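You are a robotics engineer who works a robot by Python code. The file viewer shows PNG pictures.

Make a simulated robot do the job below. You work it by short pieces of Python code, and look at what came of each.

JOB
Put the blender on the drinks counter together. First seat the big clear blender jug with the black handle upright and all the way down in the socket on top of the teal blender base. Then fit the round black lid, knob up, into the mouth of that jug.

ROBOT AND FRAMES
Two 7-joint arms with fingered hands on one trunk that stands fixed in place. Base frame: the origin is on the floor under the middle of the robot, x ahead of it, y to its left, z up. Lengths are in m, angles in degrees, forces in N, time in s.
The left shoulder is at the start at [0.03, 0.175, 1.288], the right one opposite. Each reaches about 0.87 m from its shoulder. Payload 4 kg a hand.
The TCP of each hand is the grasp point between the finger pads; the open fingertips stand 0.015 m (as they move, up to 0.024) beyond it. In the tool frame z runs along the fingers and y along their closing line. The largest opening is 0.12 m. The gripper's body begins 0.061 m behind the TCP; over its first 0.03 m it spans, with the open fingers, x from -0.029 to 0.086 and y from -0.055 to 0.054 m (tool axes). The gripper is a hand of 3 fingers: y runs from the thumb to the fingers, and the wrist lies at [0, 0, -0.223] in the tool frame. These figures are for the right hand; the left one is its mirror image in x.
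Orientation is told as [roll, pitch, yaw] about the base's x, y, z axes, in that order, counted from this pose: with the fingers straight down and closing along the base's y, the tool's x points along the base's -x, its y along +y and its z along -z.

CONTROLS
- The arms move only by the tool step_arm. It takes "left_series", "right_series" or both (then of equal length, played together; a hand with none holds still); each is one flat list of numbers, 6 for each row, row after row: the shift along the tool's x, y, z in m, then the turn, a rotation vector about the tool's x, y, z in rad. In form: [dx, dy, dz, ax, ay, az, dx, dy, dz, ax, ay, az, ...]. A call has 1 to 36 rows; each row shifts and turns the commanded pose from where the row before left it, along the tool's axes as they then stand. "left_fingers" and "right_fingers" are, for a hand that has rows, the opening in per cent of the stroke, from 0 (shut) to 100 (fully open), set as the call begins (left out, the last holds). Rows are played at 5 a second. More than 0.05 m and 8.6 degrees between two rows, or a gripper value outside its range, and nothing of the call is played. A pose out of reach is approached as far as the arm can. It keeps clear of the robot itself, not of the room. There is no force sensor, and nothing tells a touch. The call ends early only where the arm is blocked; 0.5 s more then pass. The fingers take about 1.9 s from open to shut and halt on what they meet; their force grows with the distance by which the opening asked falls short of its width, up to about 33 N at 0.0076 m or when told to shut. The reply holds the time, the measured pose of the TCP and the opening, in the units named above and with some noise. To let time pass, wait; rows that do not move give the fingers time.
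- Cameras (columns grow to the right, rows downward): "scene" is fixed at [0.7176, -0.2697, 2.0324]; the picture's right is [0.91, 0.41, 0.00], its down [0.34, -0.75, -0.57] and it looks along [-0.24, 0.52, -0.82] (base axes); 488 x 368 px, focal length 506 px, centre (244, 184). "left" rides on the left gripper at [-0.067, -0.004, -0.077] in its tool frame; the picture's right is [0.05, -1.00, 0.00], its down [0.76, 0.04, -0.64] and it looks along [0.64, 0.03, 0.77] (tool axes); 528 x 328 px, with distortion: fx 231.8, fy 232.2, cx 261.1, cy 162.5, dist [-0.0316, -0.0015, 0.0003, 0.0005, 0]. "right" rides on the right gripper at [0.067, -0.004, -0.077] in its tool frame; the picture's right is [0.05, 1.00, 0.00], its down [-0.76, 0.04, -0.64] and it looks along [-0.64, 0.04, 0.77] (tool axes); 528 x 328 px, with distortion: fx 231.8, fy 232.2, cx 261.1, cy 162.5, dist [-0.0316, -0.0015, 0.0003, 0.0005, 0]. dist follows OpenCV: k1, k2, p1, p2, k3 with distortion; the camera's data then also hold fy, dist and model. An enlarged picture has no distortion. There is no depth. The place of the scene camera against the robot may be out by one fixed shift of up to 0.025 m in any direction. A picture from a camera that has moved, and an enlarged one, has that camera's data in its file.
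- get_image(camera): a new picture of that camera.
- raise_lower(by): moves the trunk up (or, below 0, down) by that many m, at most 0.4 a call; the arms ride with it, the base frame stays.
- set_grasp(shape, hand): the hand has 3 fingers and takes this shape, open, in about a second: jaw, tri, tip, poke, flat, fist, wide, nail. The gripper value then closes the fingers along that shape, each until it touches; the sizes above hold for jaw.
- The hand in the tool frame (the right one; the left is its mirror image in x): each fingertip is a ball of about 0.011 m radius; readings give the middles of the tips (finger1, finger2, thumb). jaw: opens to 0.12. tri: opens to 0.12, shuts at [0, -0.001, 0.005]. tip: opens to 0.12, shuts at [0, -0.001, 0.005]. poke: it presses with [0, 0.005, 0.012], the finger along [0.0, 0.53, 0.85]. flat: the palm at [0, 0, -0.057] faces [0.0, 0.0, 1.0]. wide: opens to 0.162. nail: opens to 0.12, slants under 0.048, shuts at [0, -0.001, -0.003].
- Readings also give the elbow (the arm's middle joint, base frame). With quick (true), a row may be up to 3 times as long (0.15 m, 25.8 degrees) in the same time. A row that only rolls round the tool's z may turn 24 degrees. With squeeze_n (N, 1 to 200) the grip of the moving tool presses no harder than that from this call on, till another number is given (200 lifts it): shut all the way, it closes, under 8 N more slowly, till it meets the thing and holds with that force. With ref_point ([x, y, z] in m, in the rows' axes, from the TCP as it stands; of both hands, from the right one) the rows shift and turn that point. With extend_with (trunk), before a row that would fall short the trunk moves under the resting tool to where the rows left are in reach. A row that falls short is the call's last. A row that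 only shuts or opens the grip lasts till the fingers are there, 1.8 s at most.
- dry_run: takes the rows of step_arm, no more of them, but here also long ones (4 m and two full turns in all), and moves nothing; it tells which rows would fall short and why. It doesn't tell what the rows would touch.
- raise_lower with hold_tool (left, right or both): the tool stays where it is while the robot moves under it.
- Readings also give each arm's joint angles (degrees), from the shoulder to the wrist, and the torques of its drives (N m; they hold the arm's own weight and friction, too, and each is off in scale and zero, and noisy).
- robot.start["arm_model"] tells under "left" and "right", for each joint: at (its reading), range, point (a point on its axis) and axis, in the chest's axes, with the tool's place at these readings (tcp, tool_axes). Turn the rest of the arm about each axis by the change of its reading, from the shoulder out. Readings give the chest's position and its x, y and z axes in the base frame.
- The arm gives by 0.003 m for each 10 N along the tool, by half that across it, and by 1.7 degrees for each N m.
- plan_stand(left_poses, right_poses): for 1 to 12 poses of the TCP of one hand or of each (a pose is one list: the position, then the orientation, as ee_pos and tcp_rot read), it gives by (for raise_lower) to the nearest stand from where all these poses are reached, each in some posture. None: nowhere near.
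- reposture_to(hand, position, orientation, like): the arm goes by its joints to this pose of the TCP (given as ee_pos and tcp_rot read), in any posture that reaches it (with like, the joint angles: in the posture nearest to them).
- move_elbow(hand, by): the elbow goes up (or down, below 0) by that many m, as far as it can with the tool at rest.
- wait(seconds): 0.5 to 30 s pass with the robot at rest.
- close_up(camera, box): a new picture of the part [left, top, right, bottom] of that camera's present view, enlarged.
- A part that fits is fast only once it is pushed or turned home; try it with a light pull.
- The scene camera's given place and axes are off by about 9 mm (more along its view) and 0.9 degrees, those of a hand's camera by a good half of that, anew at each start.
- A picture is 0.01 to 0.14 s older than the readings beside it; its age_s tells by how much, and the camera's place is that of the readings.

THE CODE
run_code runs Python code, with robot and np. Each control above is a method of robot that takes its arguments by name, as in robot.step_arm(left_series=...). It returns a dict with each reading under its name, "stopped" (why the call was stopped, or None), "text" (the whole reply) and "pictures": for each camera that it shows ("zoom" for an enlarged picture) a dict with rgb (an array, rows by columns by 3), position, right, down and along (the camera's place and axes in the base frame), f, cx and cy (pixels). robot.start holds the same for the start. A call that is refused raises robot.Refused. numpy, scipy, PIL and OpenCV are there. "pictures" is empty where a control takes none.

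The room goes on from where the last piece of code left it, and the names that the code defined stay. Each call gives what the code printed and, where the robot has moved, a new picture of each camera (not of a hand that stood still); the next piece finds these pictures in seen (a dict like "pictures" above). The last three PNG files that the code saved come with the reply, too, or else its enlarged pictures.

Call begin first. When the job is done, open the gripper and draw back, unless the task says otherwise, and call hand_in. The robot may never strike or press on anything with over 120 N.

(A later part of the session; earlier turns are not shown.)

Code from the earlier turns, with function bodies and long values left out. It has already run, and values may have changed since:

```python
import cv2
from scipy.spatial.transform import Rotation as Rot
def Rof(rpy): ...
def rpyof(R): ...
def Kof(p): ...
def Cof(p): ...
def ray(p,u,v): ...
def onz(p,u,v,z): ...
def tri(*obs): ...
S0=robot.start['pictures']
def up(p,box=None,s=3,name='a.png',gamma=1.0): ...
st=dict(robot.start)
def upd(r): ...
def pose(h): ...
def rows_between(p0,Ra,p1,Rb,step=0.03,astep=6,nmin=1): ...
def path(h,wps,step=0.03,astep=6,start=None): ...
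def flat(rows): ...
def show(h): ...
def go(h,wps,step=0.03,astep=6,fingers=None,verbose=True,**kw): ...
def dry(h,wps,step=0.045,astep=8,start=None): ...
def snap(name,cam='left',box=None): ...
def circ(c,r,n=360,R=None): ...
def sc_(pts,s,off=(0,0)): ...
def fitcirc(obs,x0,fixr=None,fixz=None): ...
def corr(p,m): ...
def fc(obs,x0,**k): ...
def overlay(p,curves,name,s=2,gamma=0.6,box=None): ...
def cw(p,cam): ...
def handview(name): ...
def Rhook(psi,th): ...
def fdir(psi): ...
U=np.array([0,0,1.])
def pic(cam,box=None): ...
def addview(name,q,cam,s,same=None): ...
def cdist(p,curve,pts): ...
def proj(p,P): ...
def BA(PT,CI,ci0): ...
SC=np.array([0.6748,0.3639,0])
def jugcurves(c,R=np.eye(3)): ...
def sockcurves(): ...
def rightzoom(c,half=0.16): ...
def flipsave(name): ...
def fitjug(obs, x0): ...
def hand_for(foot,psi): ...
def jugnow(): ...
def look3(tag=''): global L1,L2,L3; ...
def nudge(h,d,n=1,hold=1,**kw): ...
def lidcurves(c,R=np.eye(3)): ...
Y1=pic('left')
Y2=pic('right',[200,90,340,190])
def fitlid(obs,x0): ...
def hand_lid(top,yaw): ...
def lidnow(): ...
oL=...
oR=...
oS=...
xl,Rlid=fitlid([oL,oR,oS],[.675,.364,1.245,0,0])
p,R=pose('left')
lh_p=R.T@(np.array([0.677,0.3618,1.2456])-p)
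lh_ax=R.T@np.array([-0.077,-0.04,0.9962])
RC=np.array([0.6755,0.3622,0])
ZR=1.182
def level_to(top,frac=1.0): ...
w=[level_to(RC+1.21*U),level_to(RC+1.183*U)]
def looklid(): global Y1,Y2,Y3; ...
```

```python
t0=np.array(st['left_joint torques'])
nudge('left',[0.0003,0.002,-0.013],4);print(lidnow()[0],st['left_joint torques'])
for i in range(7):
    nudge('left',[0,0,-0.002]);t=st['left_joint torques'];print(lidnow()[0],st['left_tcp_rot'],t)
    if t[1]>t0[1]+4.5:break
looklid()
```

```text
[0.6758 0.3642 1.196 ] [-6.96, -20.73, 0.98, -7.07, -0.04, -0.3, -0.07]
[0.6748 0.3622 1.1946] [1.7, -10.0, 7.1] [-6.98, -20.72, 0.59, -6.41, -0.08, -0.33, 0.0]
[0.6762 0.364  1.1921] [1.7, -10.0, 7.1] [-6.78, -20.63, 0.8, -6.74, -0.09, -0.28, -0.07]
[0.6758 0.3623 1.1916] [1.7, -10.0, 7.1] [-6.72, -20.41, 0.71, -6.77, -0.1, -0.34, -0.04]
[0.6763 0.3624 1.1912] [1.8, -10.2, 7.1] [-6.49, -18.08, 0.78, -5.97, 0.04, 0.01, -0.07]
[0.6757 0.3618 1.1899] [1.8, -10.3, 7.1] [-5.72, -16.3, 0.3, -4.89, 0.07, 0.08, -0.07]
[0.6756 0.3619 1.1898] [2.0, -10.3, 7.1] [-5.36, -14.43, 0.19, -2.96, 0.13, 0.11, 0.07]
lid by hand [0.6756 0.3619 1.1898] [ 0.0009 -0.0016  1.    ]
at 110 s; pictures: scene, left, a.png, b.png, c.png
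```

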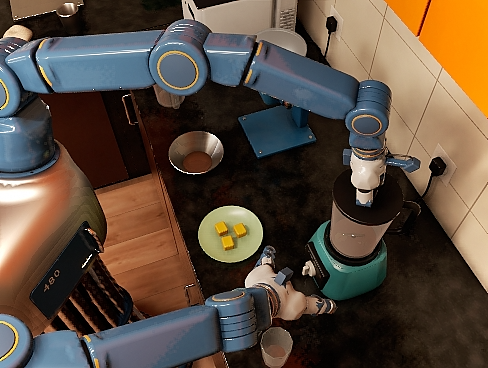

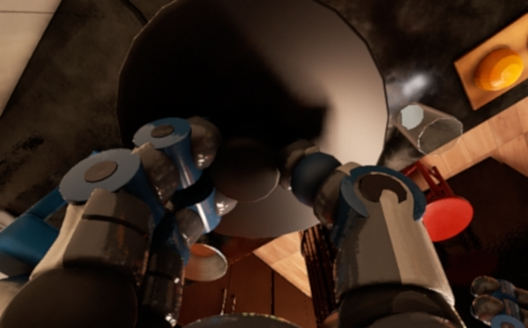

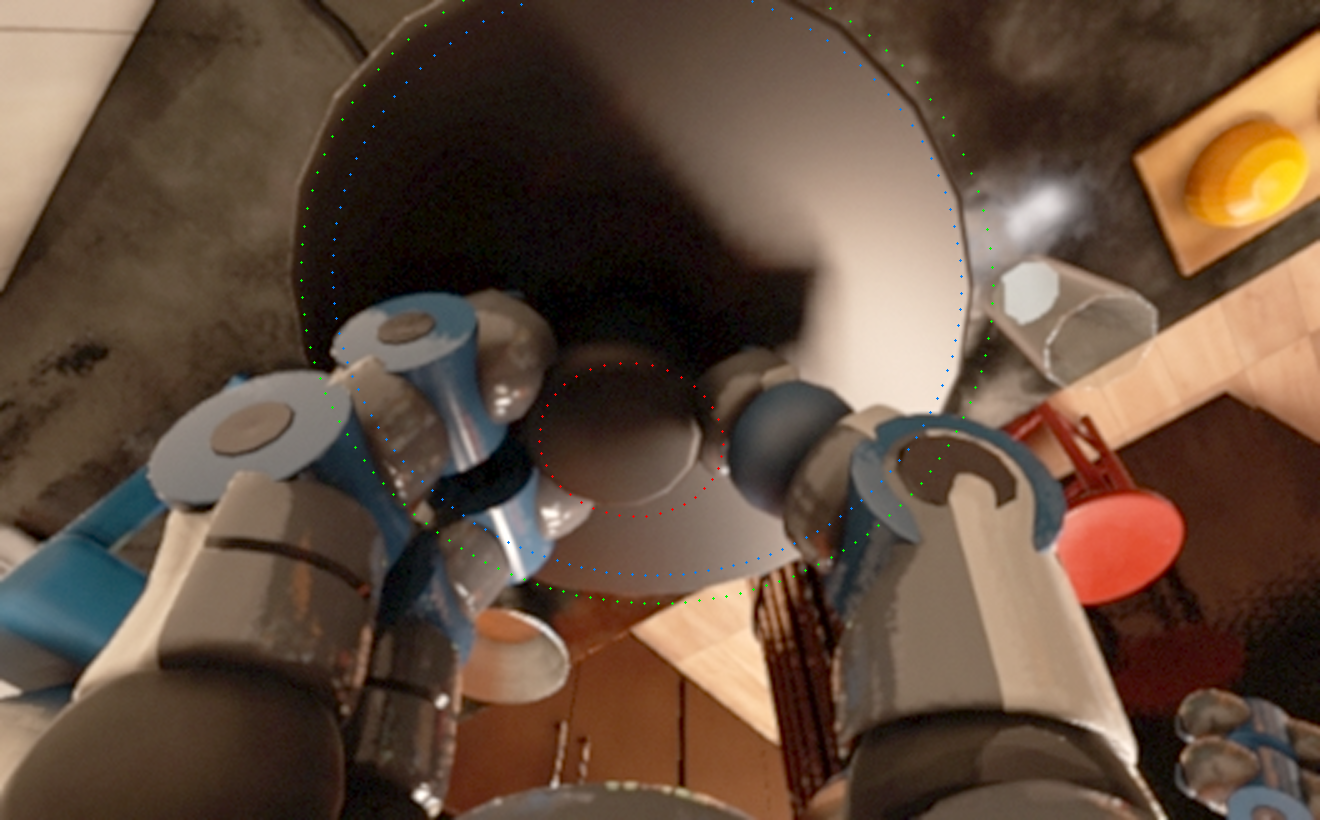

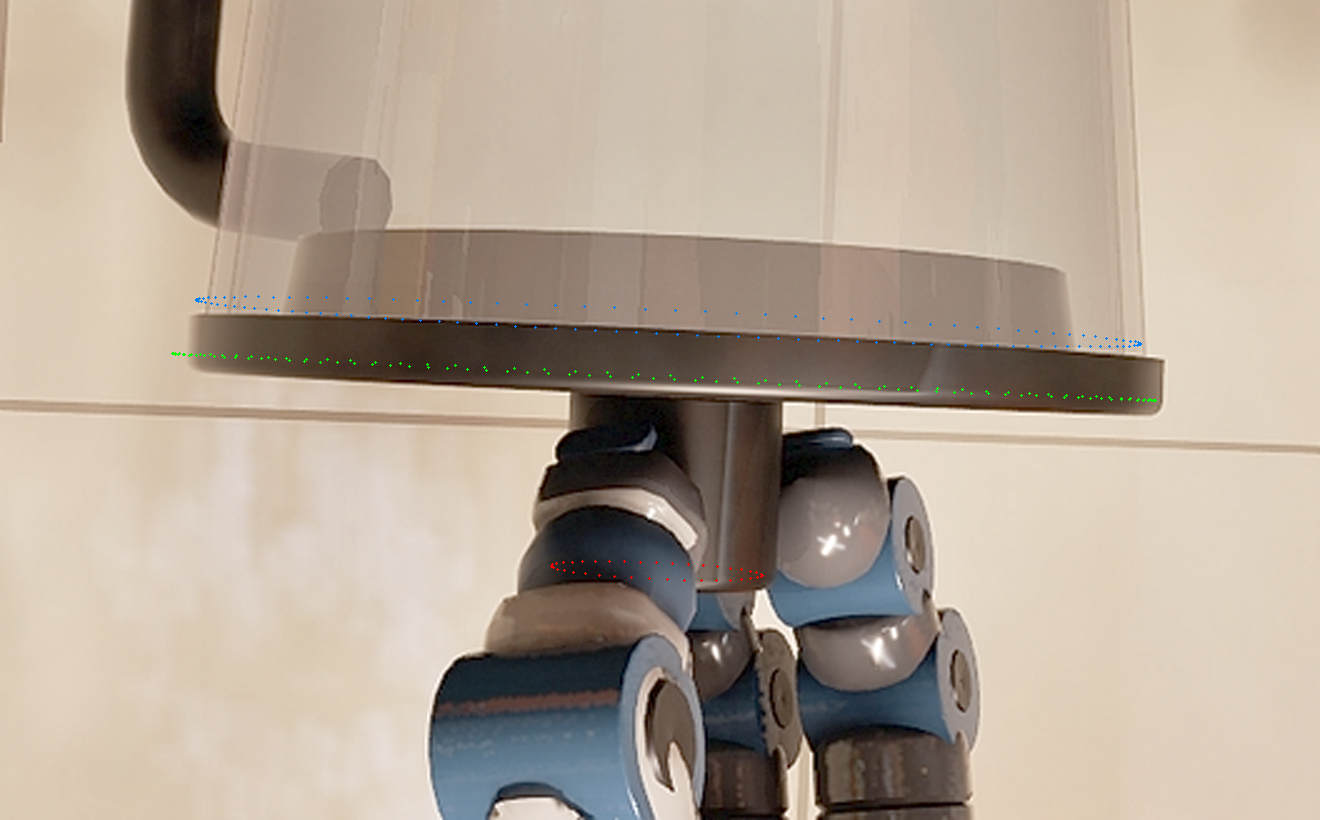

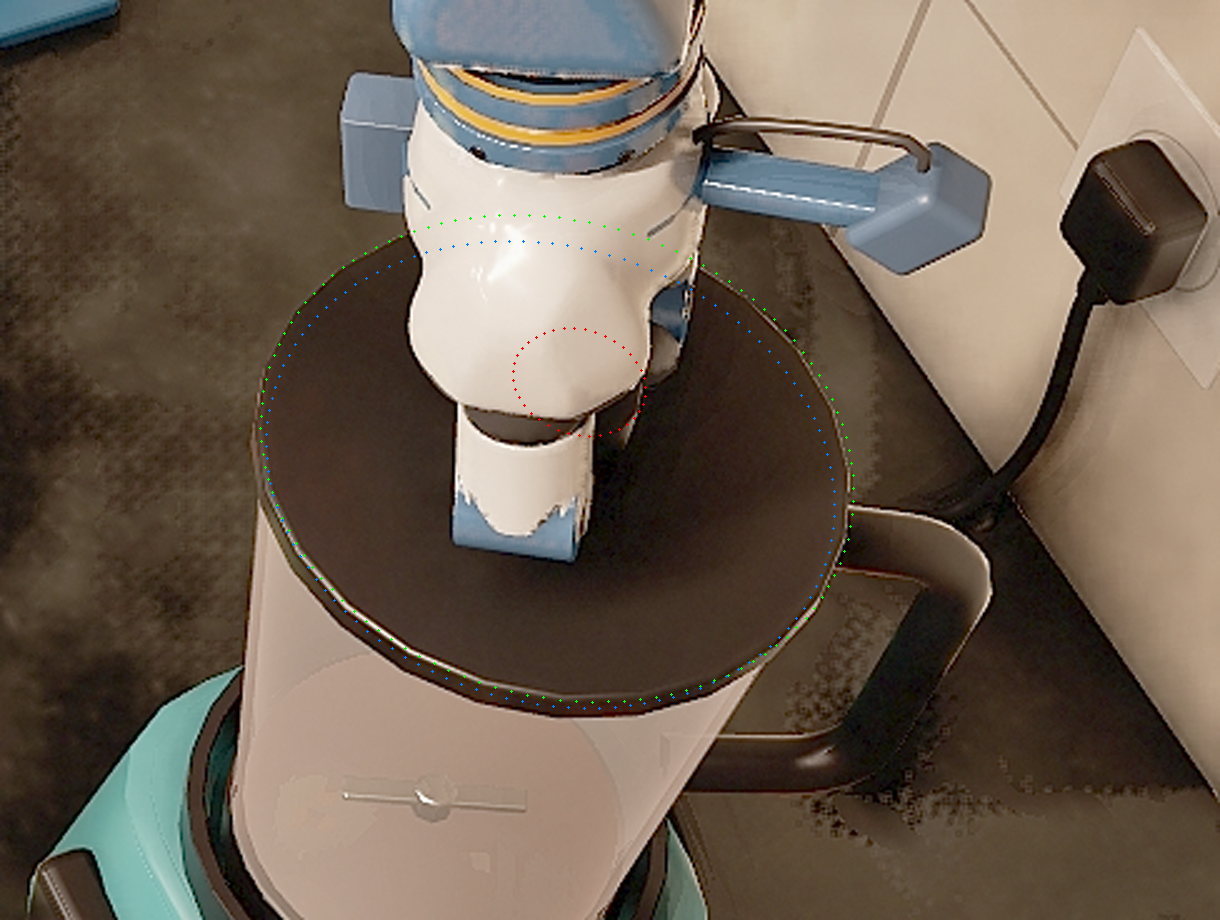

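```python
for i in range(4):
    nudge('left',[0,0,-0.002]);t=st['left_joint torques'];print(lidnow()[0],st['left_tcp_rot'],t,'F~',round((t[1]-t0[1])/0.6,1))
    if (t[1]-t0[1])/0.6>24:break
n=i+1
upd(robot.wait(seconds=0.5))
nudge('left',[0,0,0.002*n+0.003],3);print(lidnow()[0],st['left_joint torques'])
upd(robot.step_arm(left_series=[0]*6,left_fingers=35));upd(robot.step_arm(left_series=[0]*6,left_fingers=60));show('left')
p,R=pose('left')
go('left',[(p+[-0.003,0,0.05],R),(p+[-0.05,0,0.075],Rof([0,-20,10]))],step=0.012,astep=3)
cs=lidcurves(RC+1.191*U)
Y1=pic('left');overlay(Y1,cs,'a.png',s=2,gamma=0.6)
Y2=rightzoom(RC+1.11*U,0.14);up(Y2,s=2.5,name='b.png',gamma=0.6);flipsave('b.png')
Y3=pic('scene',[295,150,435,310]);up(Y3,s=2.5,name='c.png',gamma=0.55)
```

```text
[0.6755 0.3619 1.1897] [2.0, -10.4, 7.1] [-3.96, -13.17, 0.15, -2.25, 0.05, 0.46, -0.08] F~ 12.2
[0.6755 0.3619 1.1896] [1.9, -10.5, 7.2] [-4.67, -11.57, -0.1, -1.92, 0.19, 0.4, 0.0] F~ 14.9
[0.6755 0.3619 1.1894] [1.9, -10.6, 7.2] [-3.44, -9.87, -0.4, -1.05, 0.09, 0.6, 0.01] F~ 17.7
[0.6757 0.3609 1.1871] [1.9, -10.7, 7.3] [-1.82, -11.54, -1.57, -1.32, -0.49, 0.41, -0.14] F~ 14.9
[0.6754 0.3639 1.1877] [-6.74, -19.79, 0.92, -7.08, -0.03, -0.15, -0.07]
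t 116.5 stopped None left [0.6745, 0.362, 1.2091] [1.7, -10.1, 7.0] open 0.0716 
  q [13.3, 66.3, -5.2, 36.4, -16.5, 62.4, 86.6] tau [-6.92, -20.02, 0.76, -6.47, -0.05, -0.23, -0.05] elbow [0.3398, 0.2805, 1.4854] chest [0.0012, 0.0004, 1.4185] 
  tips [[-0.0157, 0.046, 0.0054], [0.0143, 0.0455, 0.0053], [0.0, -0.0478, 0.0034]]
t 119.0 stopped None left [0.6253, 0.361, 1.2847] [-0.1, -20.1, 10.2] open 0.0716 
  q [11.3, 40.6, -5.5, 75.0, -20.1, 40.3, 94.7] tau [-5.03, -16.82, 1.73, -6.44, 0.04, -0.4, -0.09] elbow [0.2661, 0.3017, 1.6144] chest [0.001, 0.0004, 1.418] 
  tips [[-0.0157, 0.046, 0.0054], [0.0143, 0.0455, 0.0053], [0.0, -0.0478, 0.0034]]
at 119 s; pictures: scene, left, a.png, b.png, c.png
```

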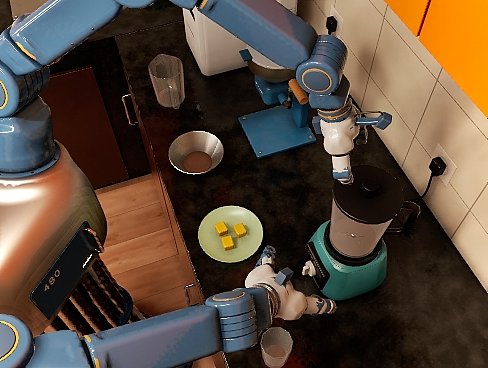

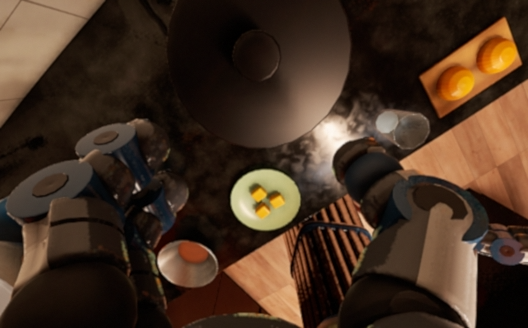

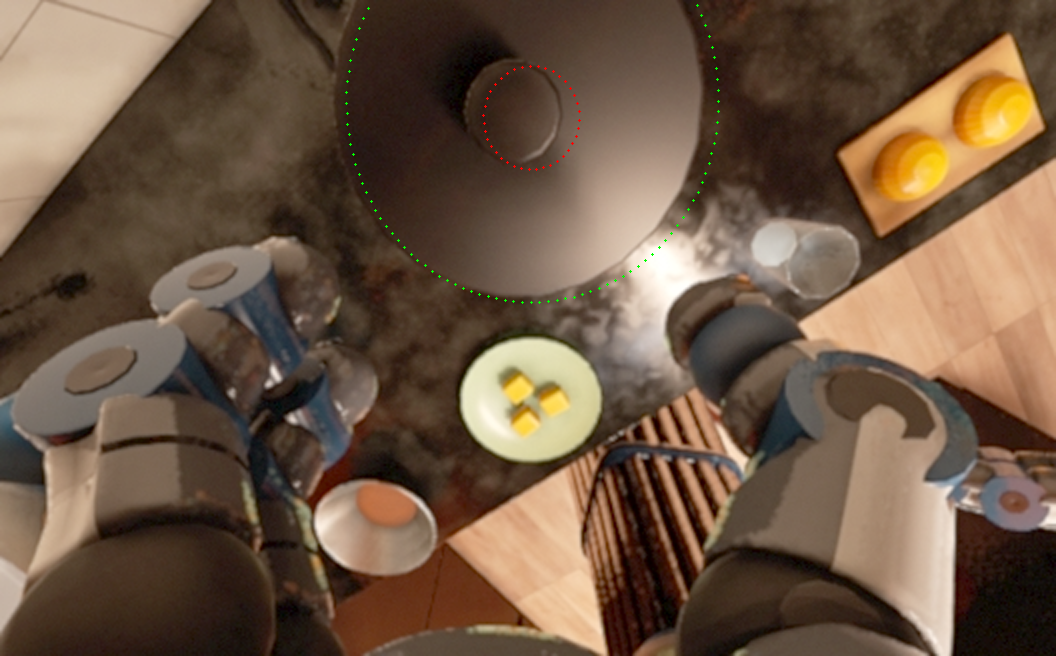

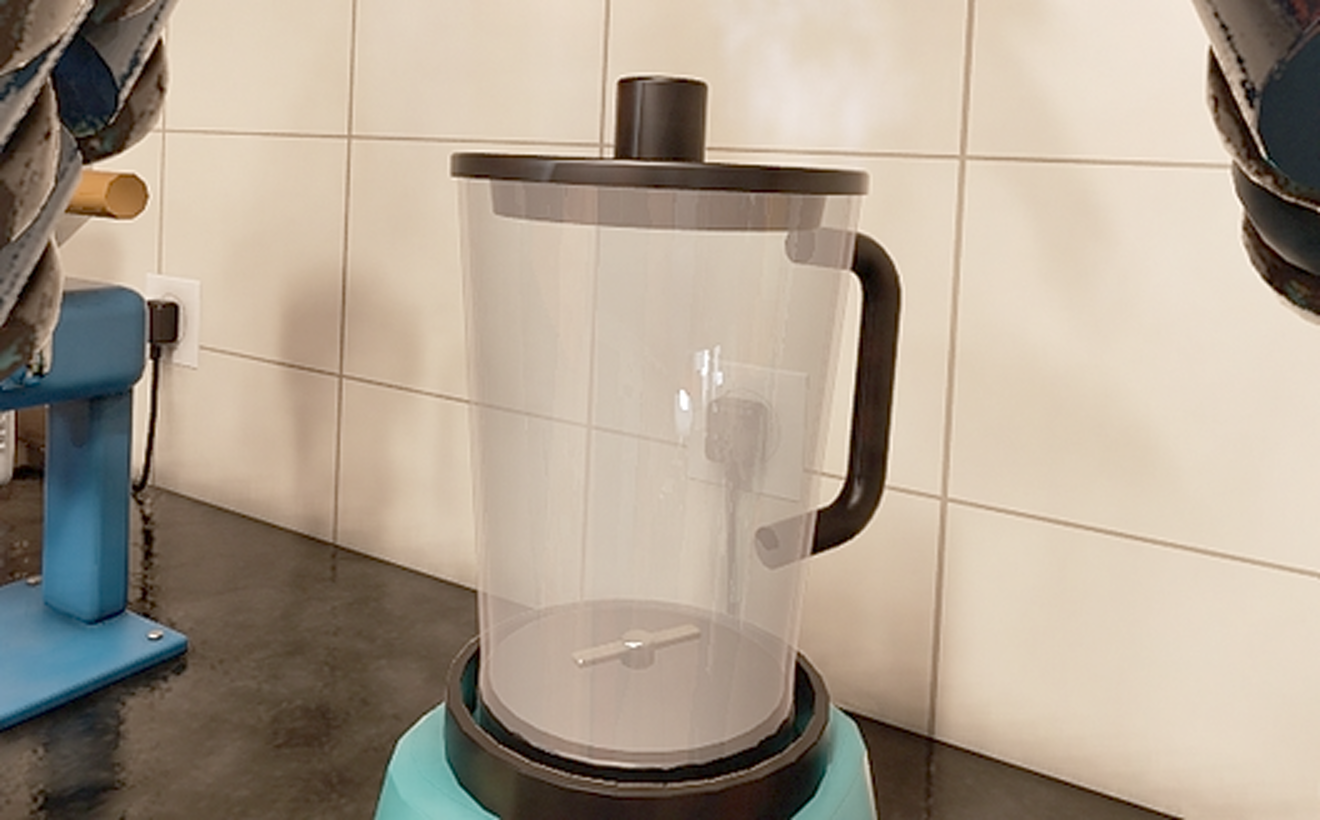

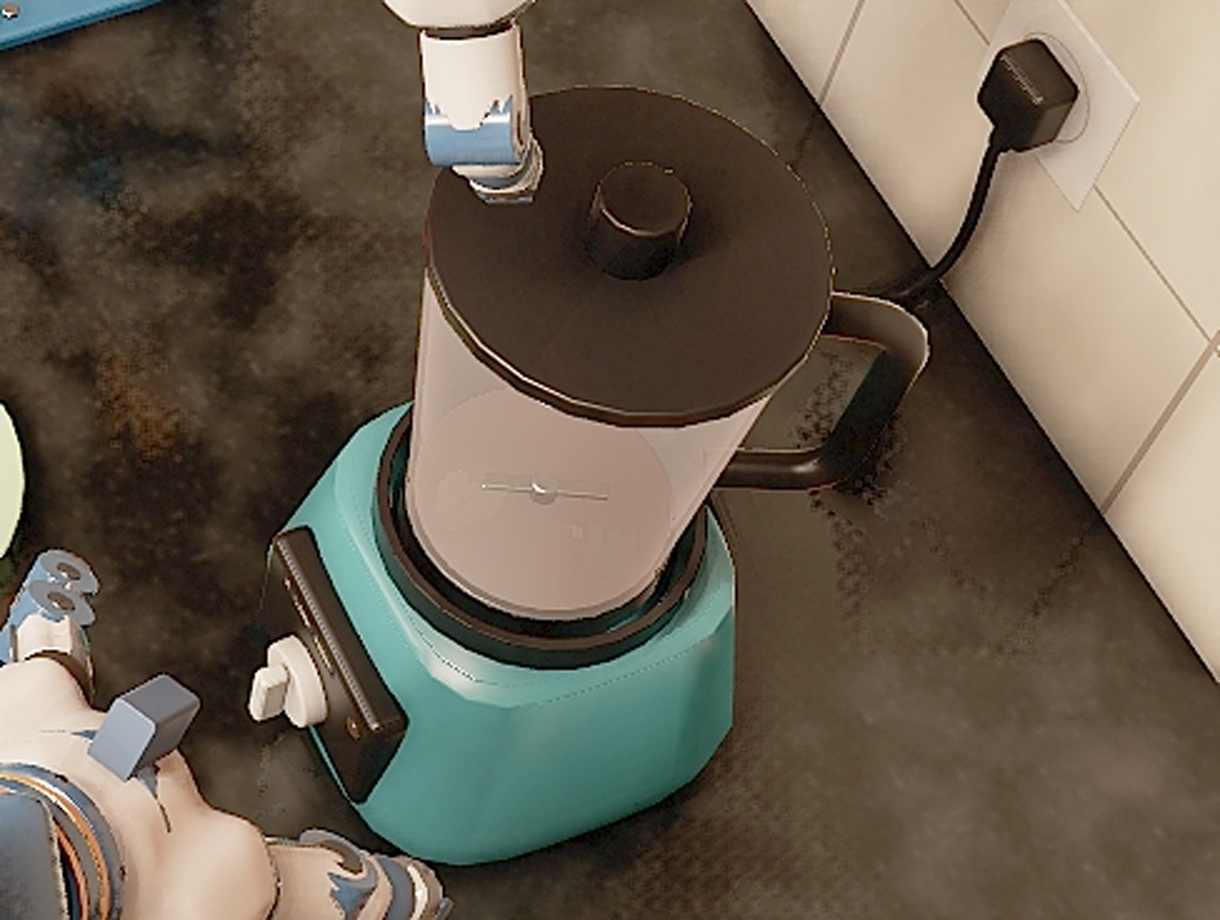

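```python
go('left',[([0.50,0.37,1.33],[0,-25,10])],step=0.025,fingers=100)
cs=jugcurves(SC+0.989*U)+sockcurves()
Z3=pic('scene',[305,135,445,285]);overlay(Z3,cs,'a.png',s=2.5)
Z4=pic('scene',[318,205,392,275]);up(Z4,s=2.5,name='b.png',gamma=0.5)
Z2=rightzoom(RC+1.10*U,0.125);up(Z2,s=3,name='c.png',gamma=0.55)
```

```text
t 120.8 stopped None left [0.5009, 0.3689, 1.3288] [0.3, -24.8, 10.3] open 0.118 
  q [9.5, 15.8, -10.7, 108.6, -24.2, 26.0, 96.0] tau [-3.6, -11.61, 2.27, -6.08, 0.01, -0.43, -0.09] elbow [0.1513, 0.3021, 1.6976] chest [0.0014, 0.0004, 1.418] 
  tips [[-0.0147, 0.0709, 0.0052], [0.015, 0.0704, 0.0051], [-0.0001, -0.0714, 0.0033]]
at 121 s; pictures: scene, left, a.png, b.png, c.png
```

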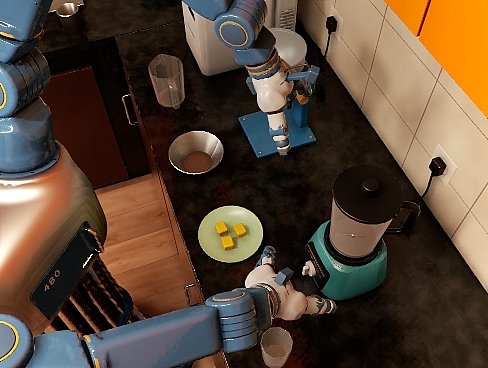

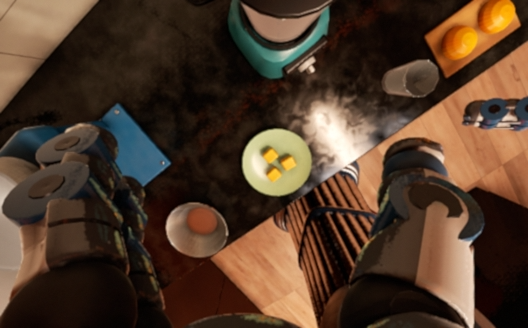

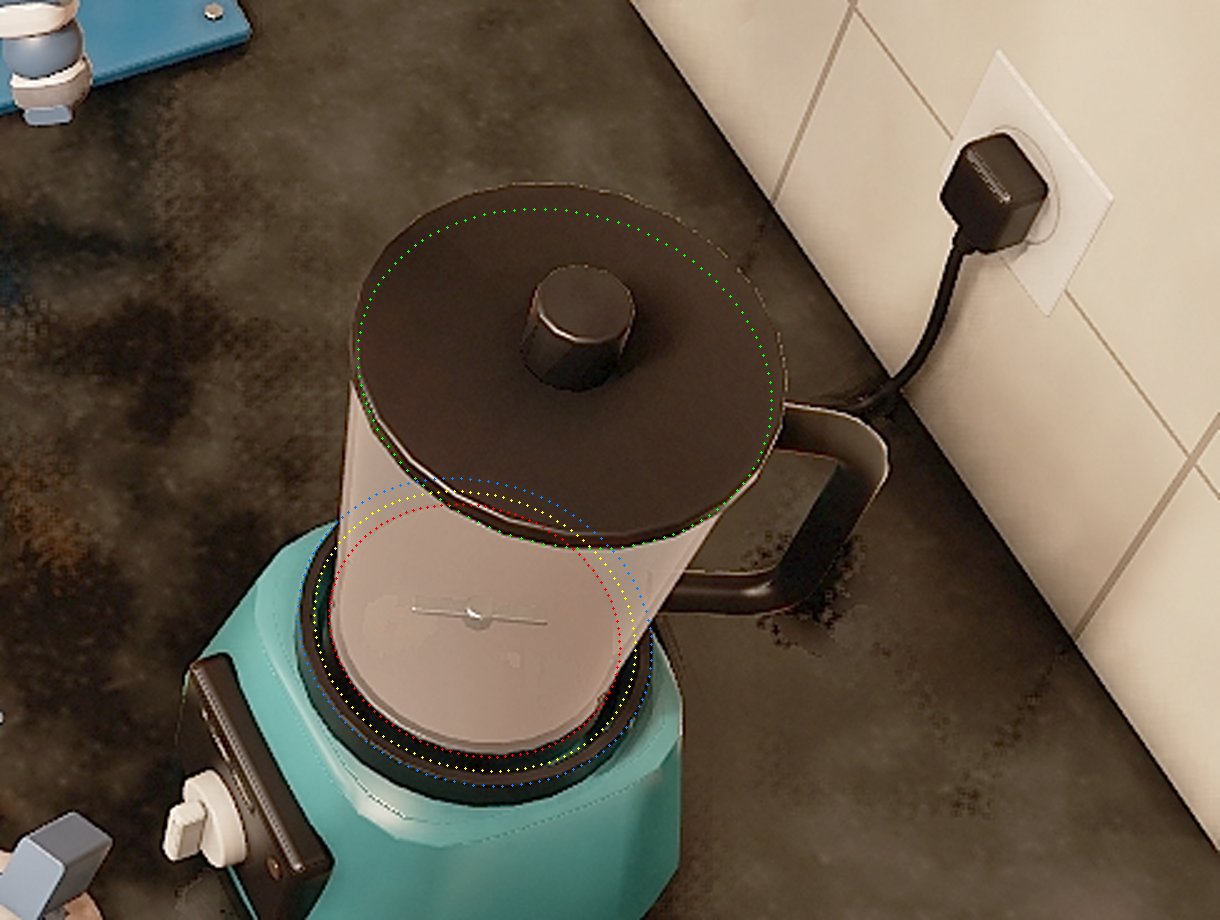

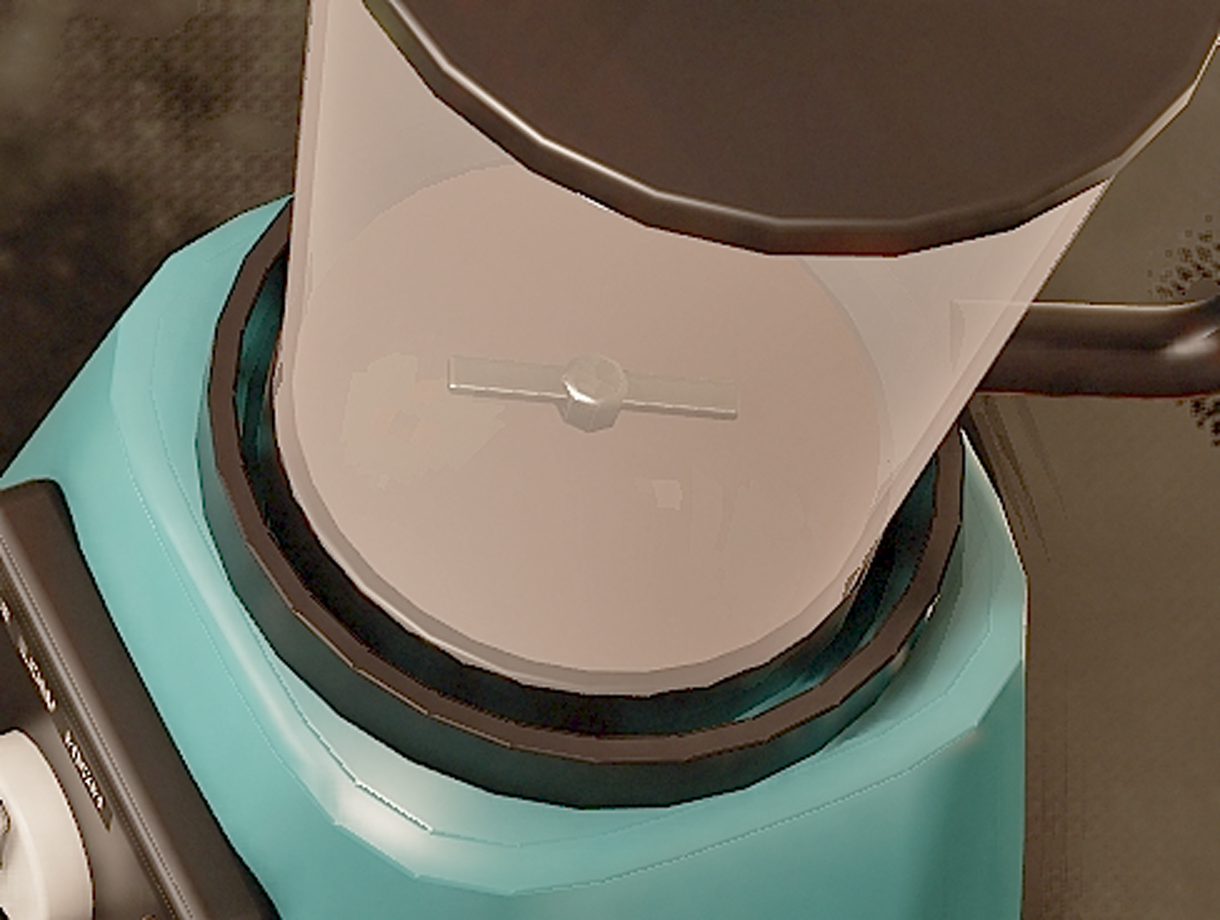

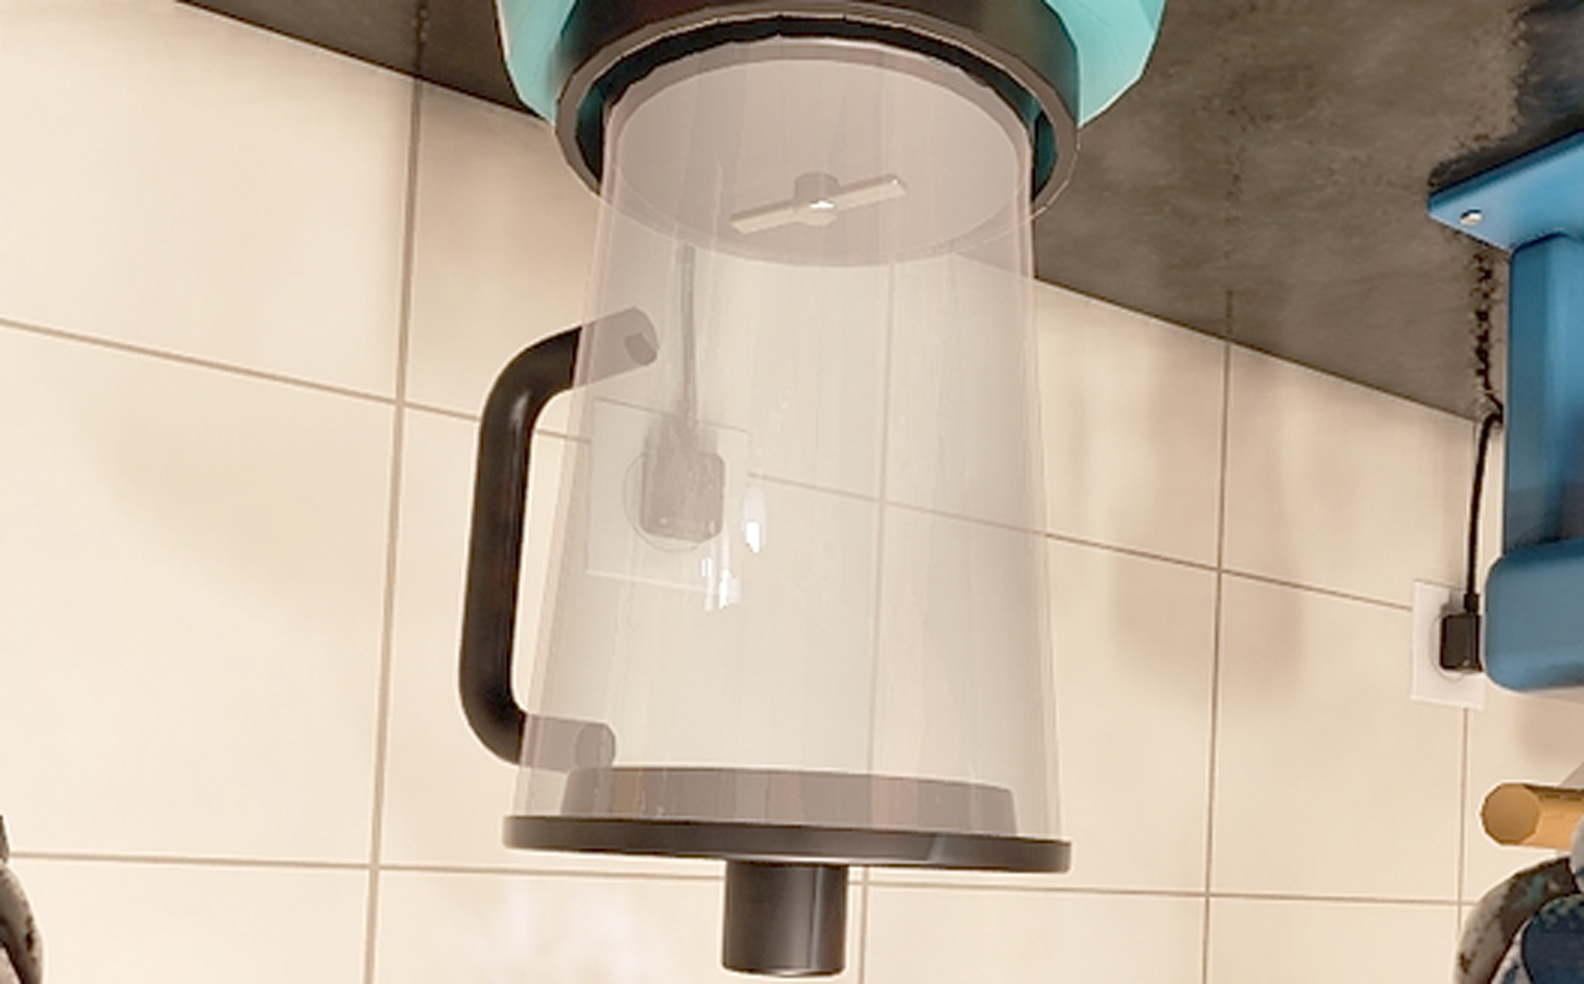

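```python
fitlid([(Z3,2.5,dict(top=[(351,330),(358,292),(388,242),(440,202),(510,184),(580,186),(650,204),(720,248),(770,312),(787,375),(780,435),(752,487),(700,522),(635,537),(565,532),(490,508),(420,462),(372,402)])),
        (Z2,3,dict(low=[(505,816),(700,821),(900,831),(1070,842)],top=[(505,845),(700,858),(900,868),(1069,870)]))],[.6755,.362,1.19,0,0])
print('rim centre',RC)
go('right',[([0.50,-0.05,1.28],[0,-35,55])],step=0.025)
upd(robot.wait(seconds=2))
E1=pic('scene')
im=np.hstack([S0['scene']['rgb'],E1['rgb']]);up({'rgb':im},s=1.7,name='a.png',gamma=0.65)
E2=pic('scene',[295,150,435,310]);up(E2,s=2,name='b.png',gamma=0.55)
print('change since release',np.abs(cv2.GaussianBlur(E2['rgb'].astype('f4'),(5,5),0)[90:300,200:380]-cv2.GaussianBlur(Y3['rgb'].astype('f4'),(5,5),0)[90:300,200:380]).mean())
```

```text
lid top [0.6748 0.3651 1.1904] axis [0.0049 0.0016 1.    ] tilt 0.29 rms 1.14
rim centre [0.6755 0.3622 0.    ]
t 123.3 stopped None right [0.499, -0.0511, 1.2793] [0.1, -35.0, 55.1] open 0.12 
  q [20.1, 33.4, 30.7, 116.5, -31.4, 15.9, -116.1] tau [-3.83, -13.81, 6.43, -3.24, 0.23, -0.4, 0.04] elbow [0.2313, -0.3153, 1.6436] chest [0.0013, 0.0003, 1.418] 
  tips [[0.0155, 0.0693, 0.0057], [-0.0146, 0.0697, 0.0047], [-0.0004, -0.0724, 0.0034]]
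change since release 1.5669651
at 125 s; pictures: scene, right, a.png, b.png
```

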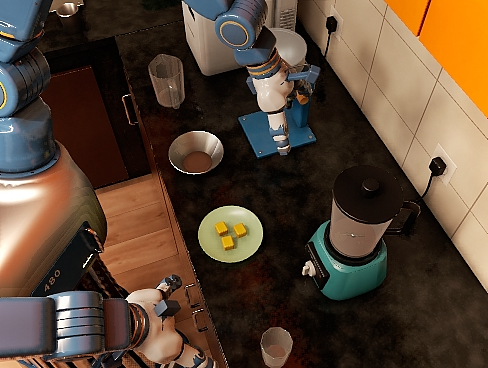

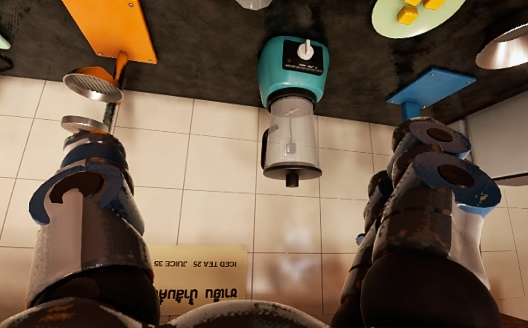

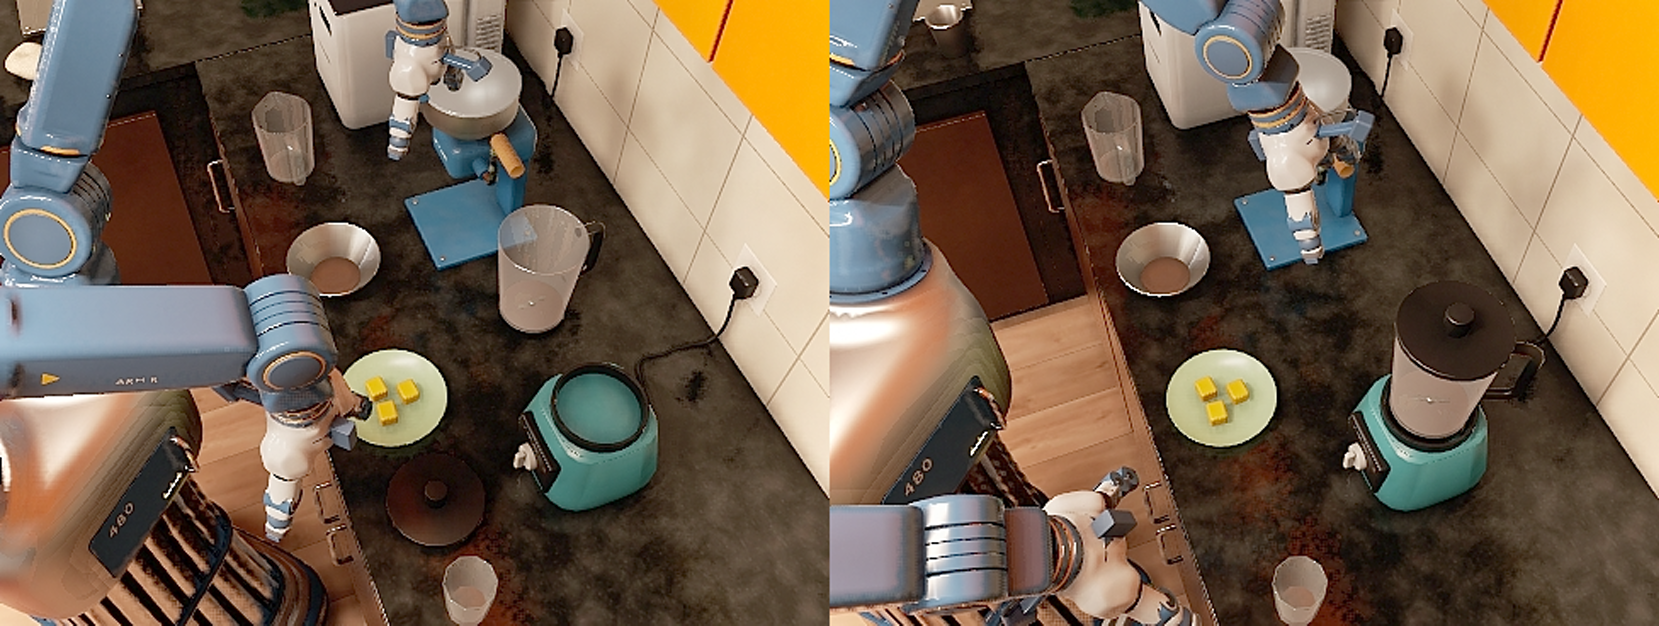

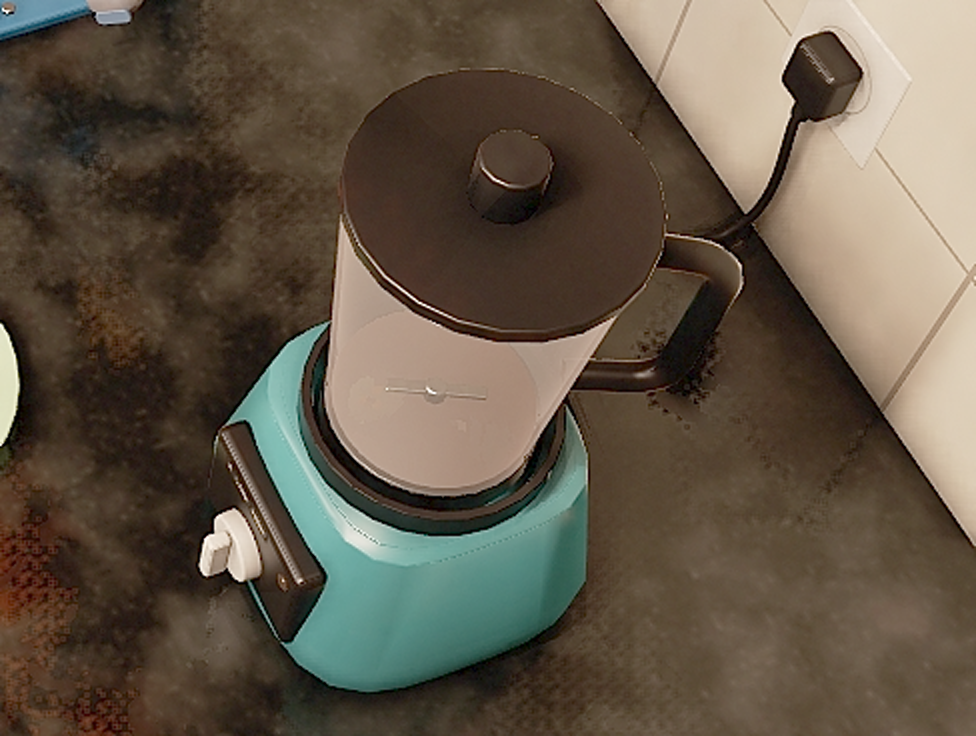

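Request:
hand_in()

```text
Handed in.
```

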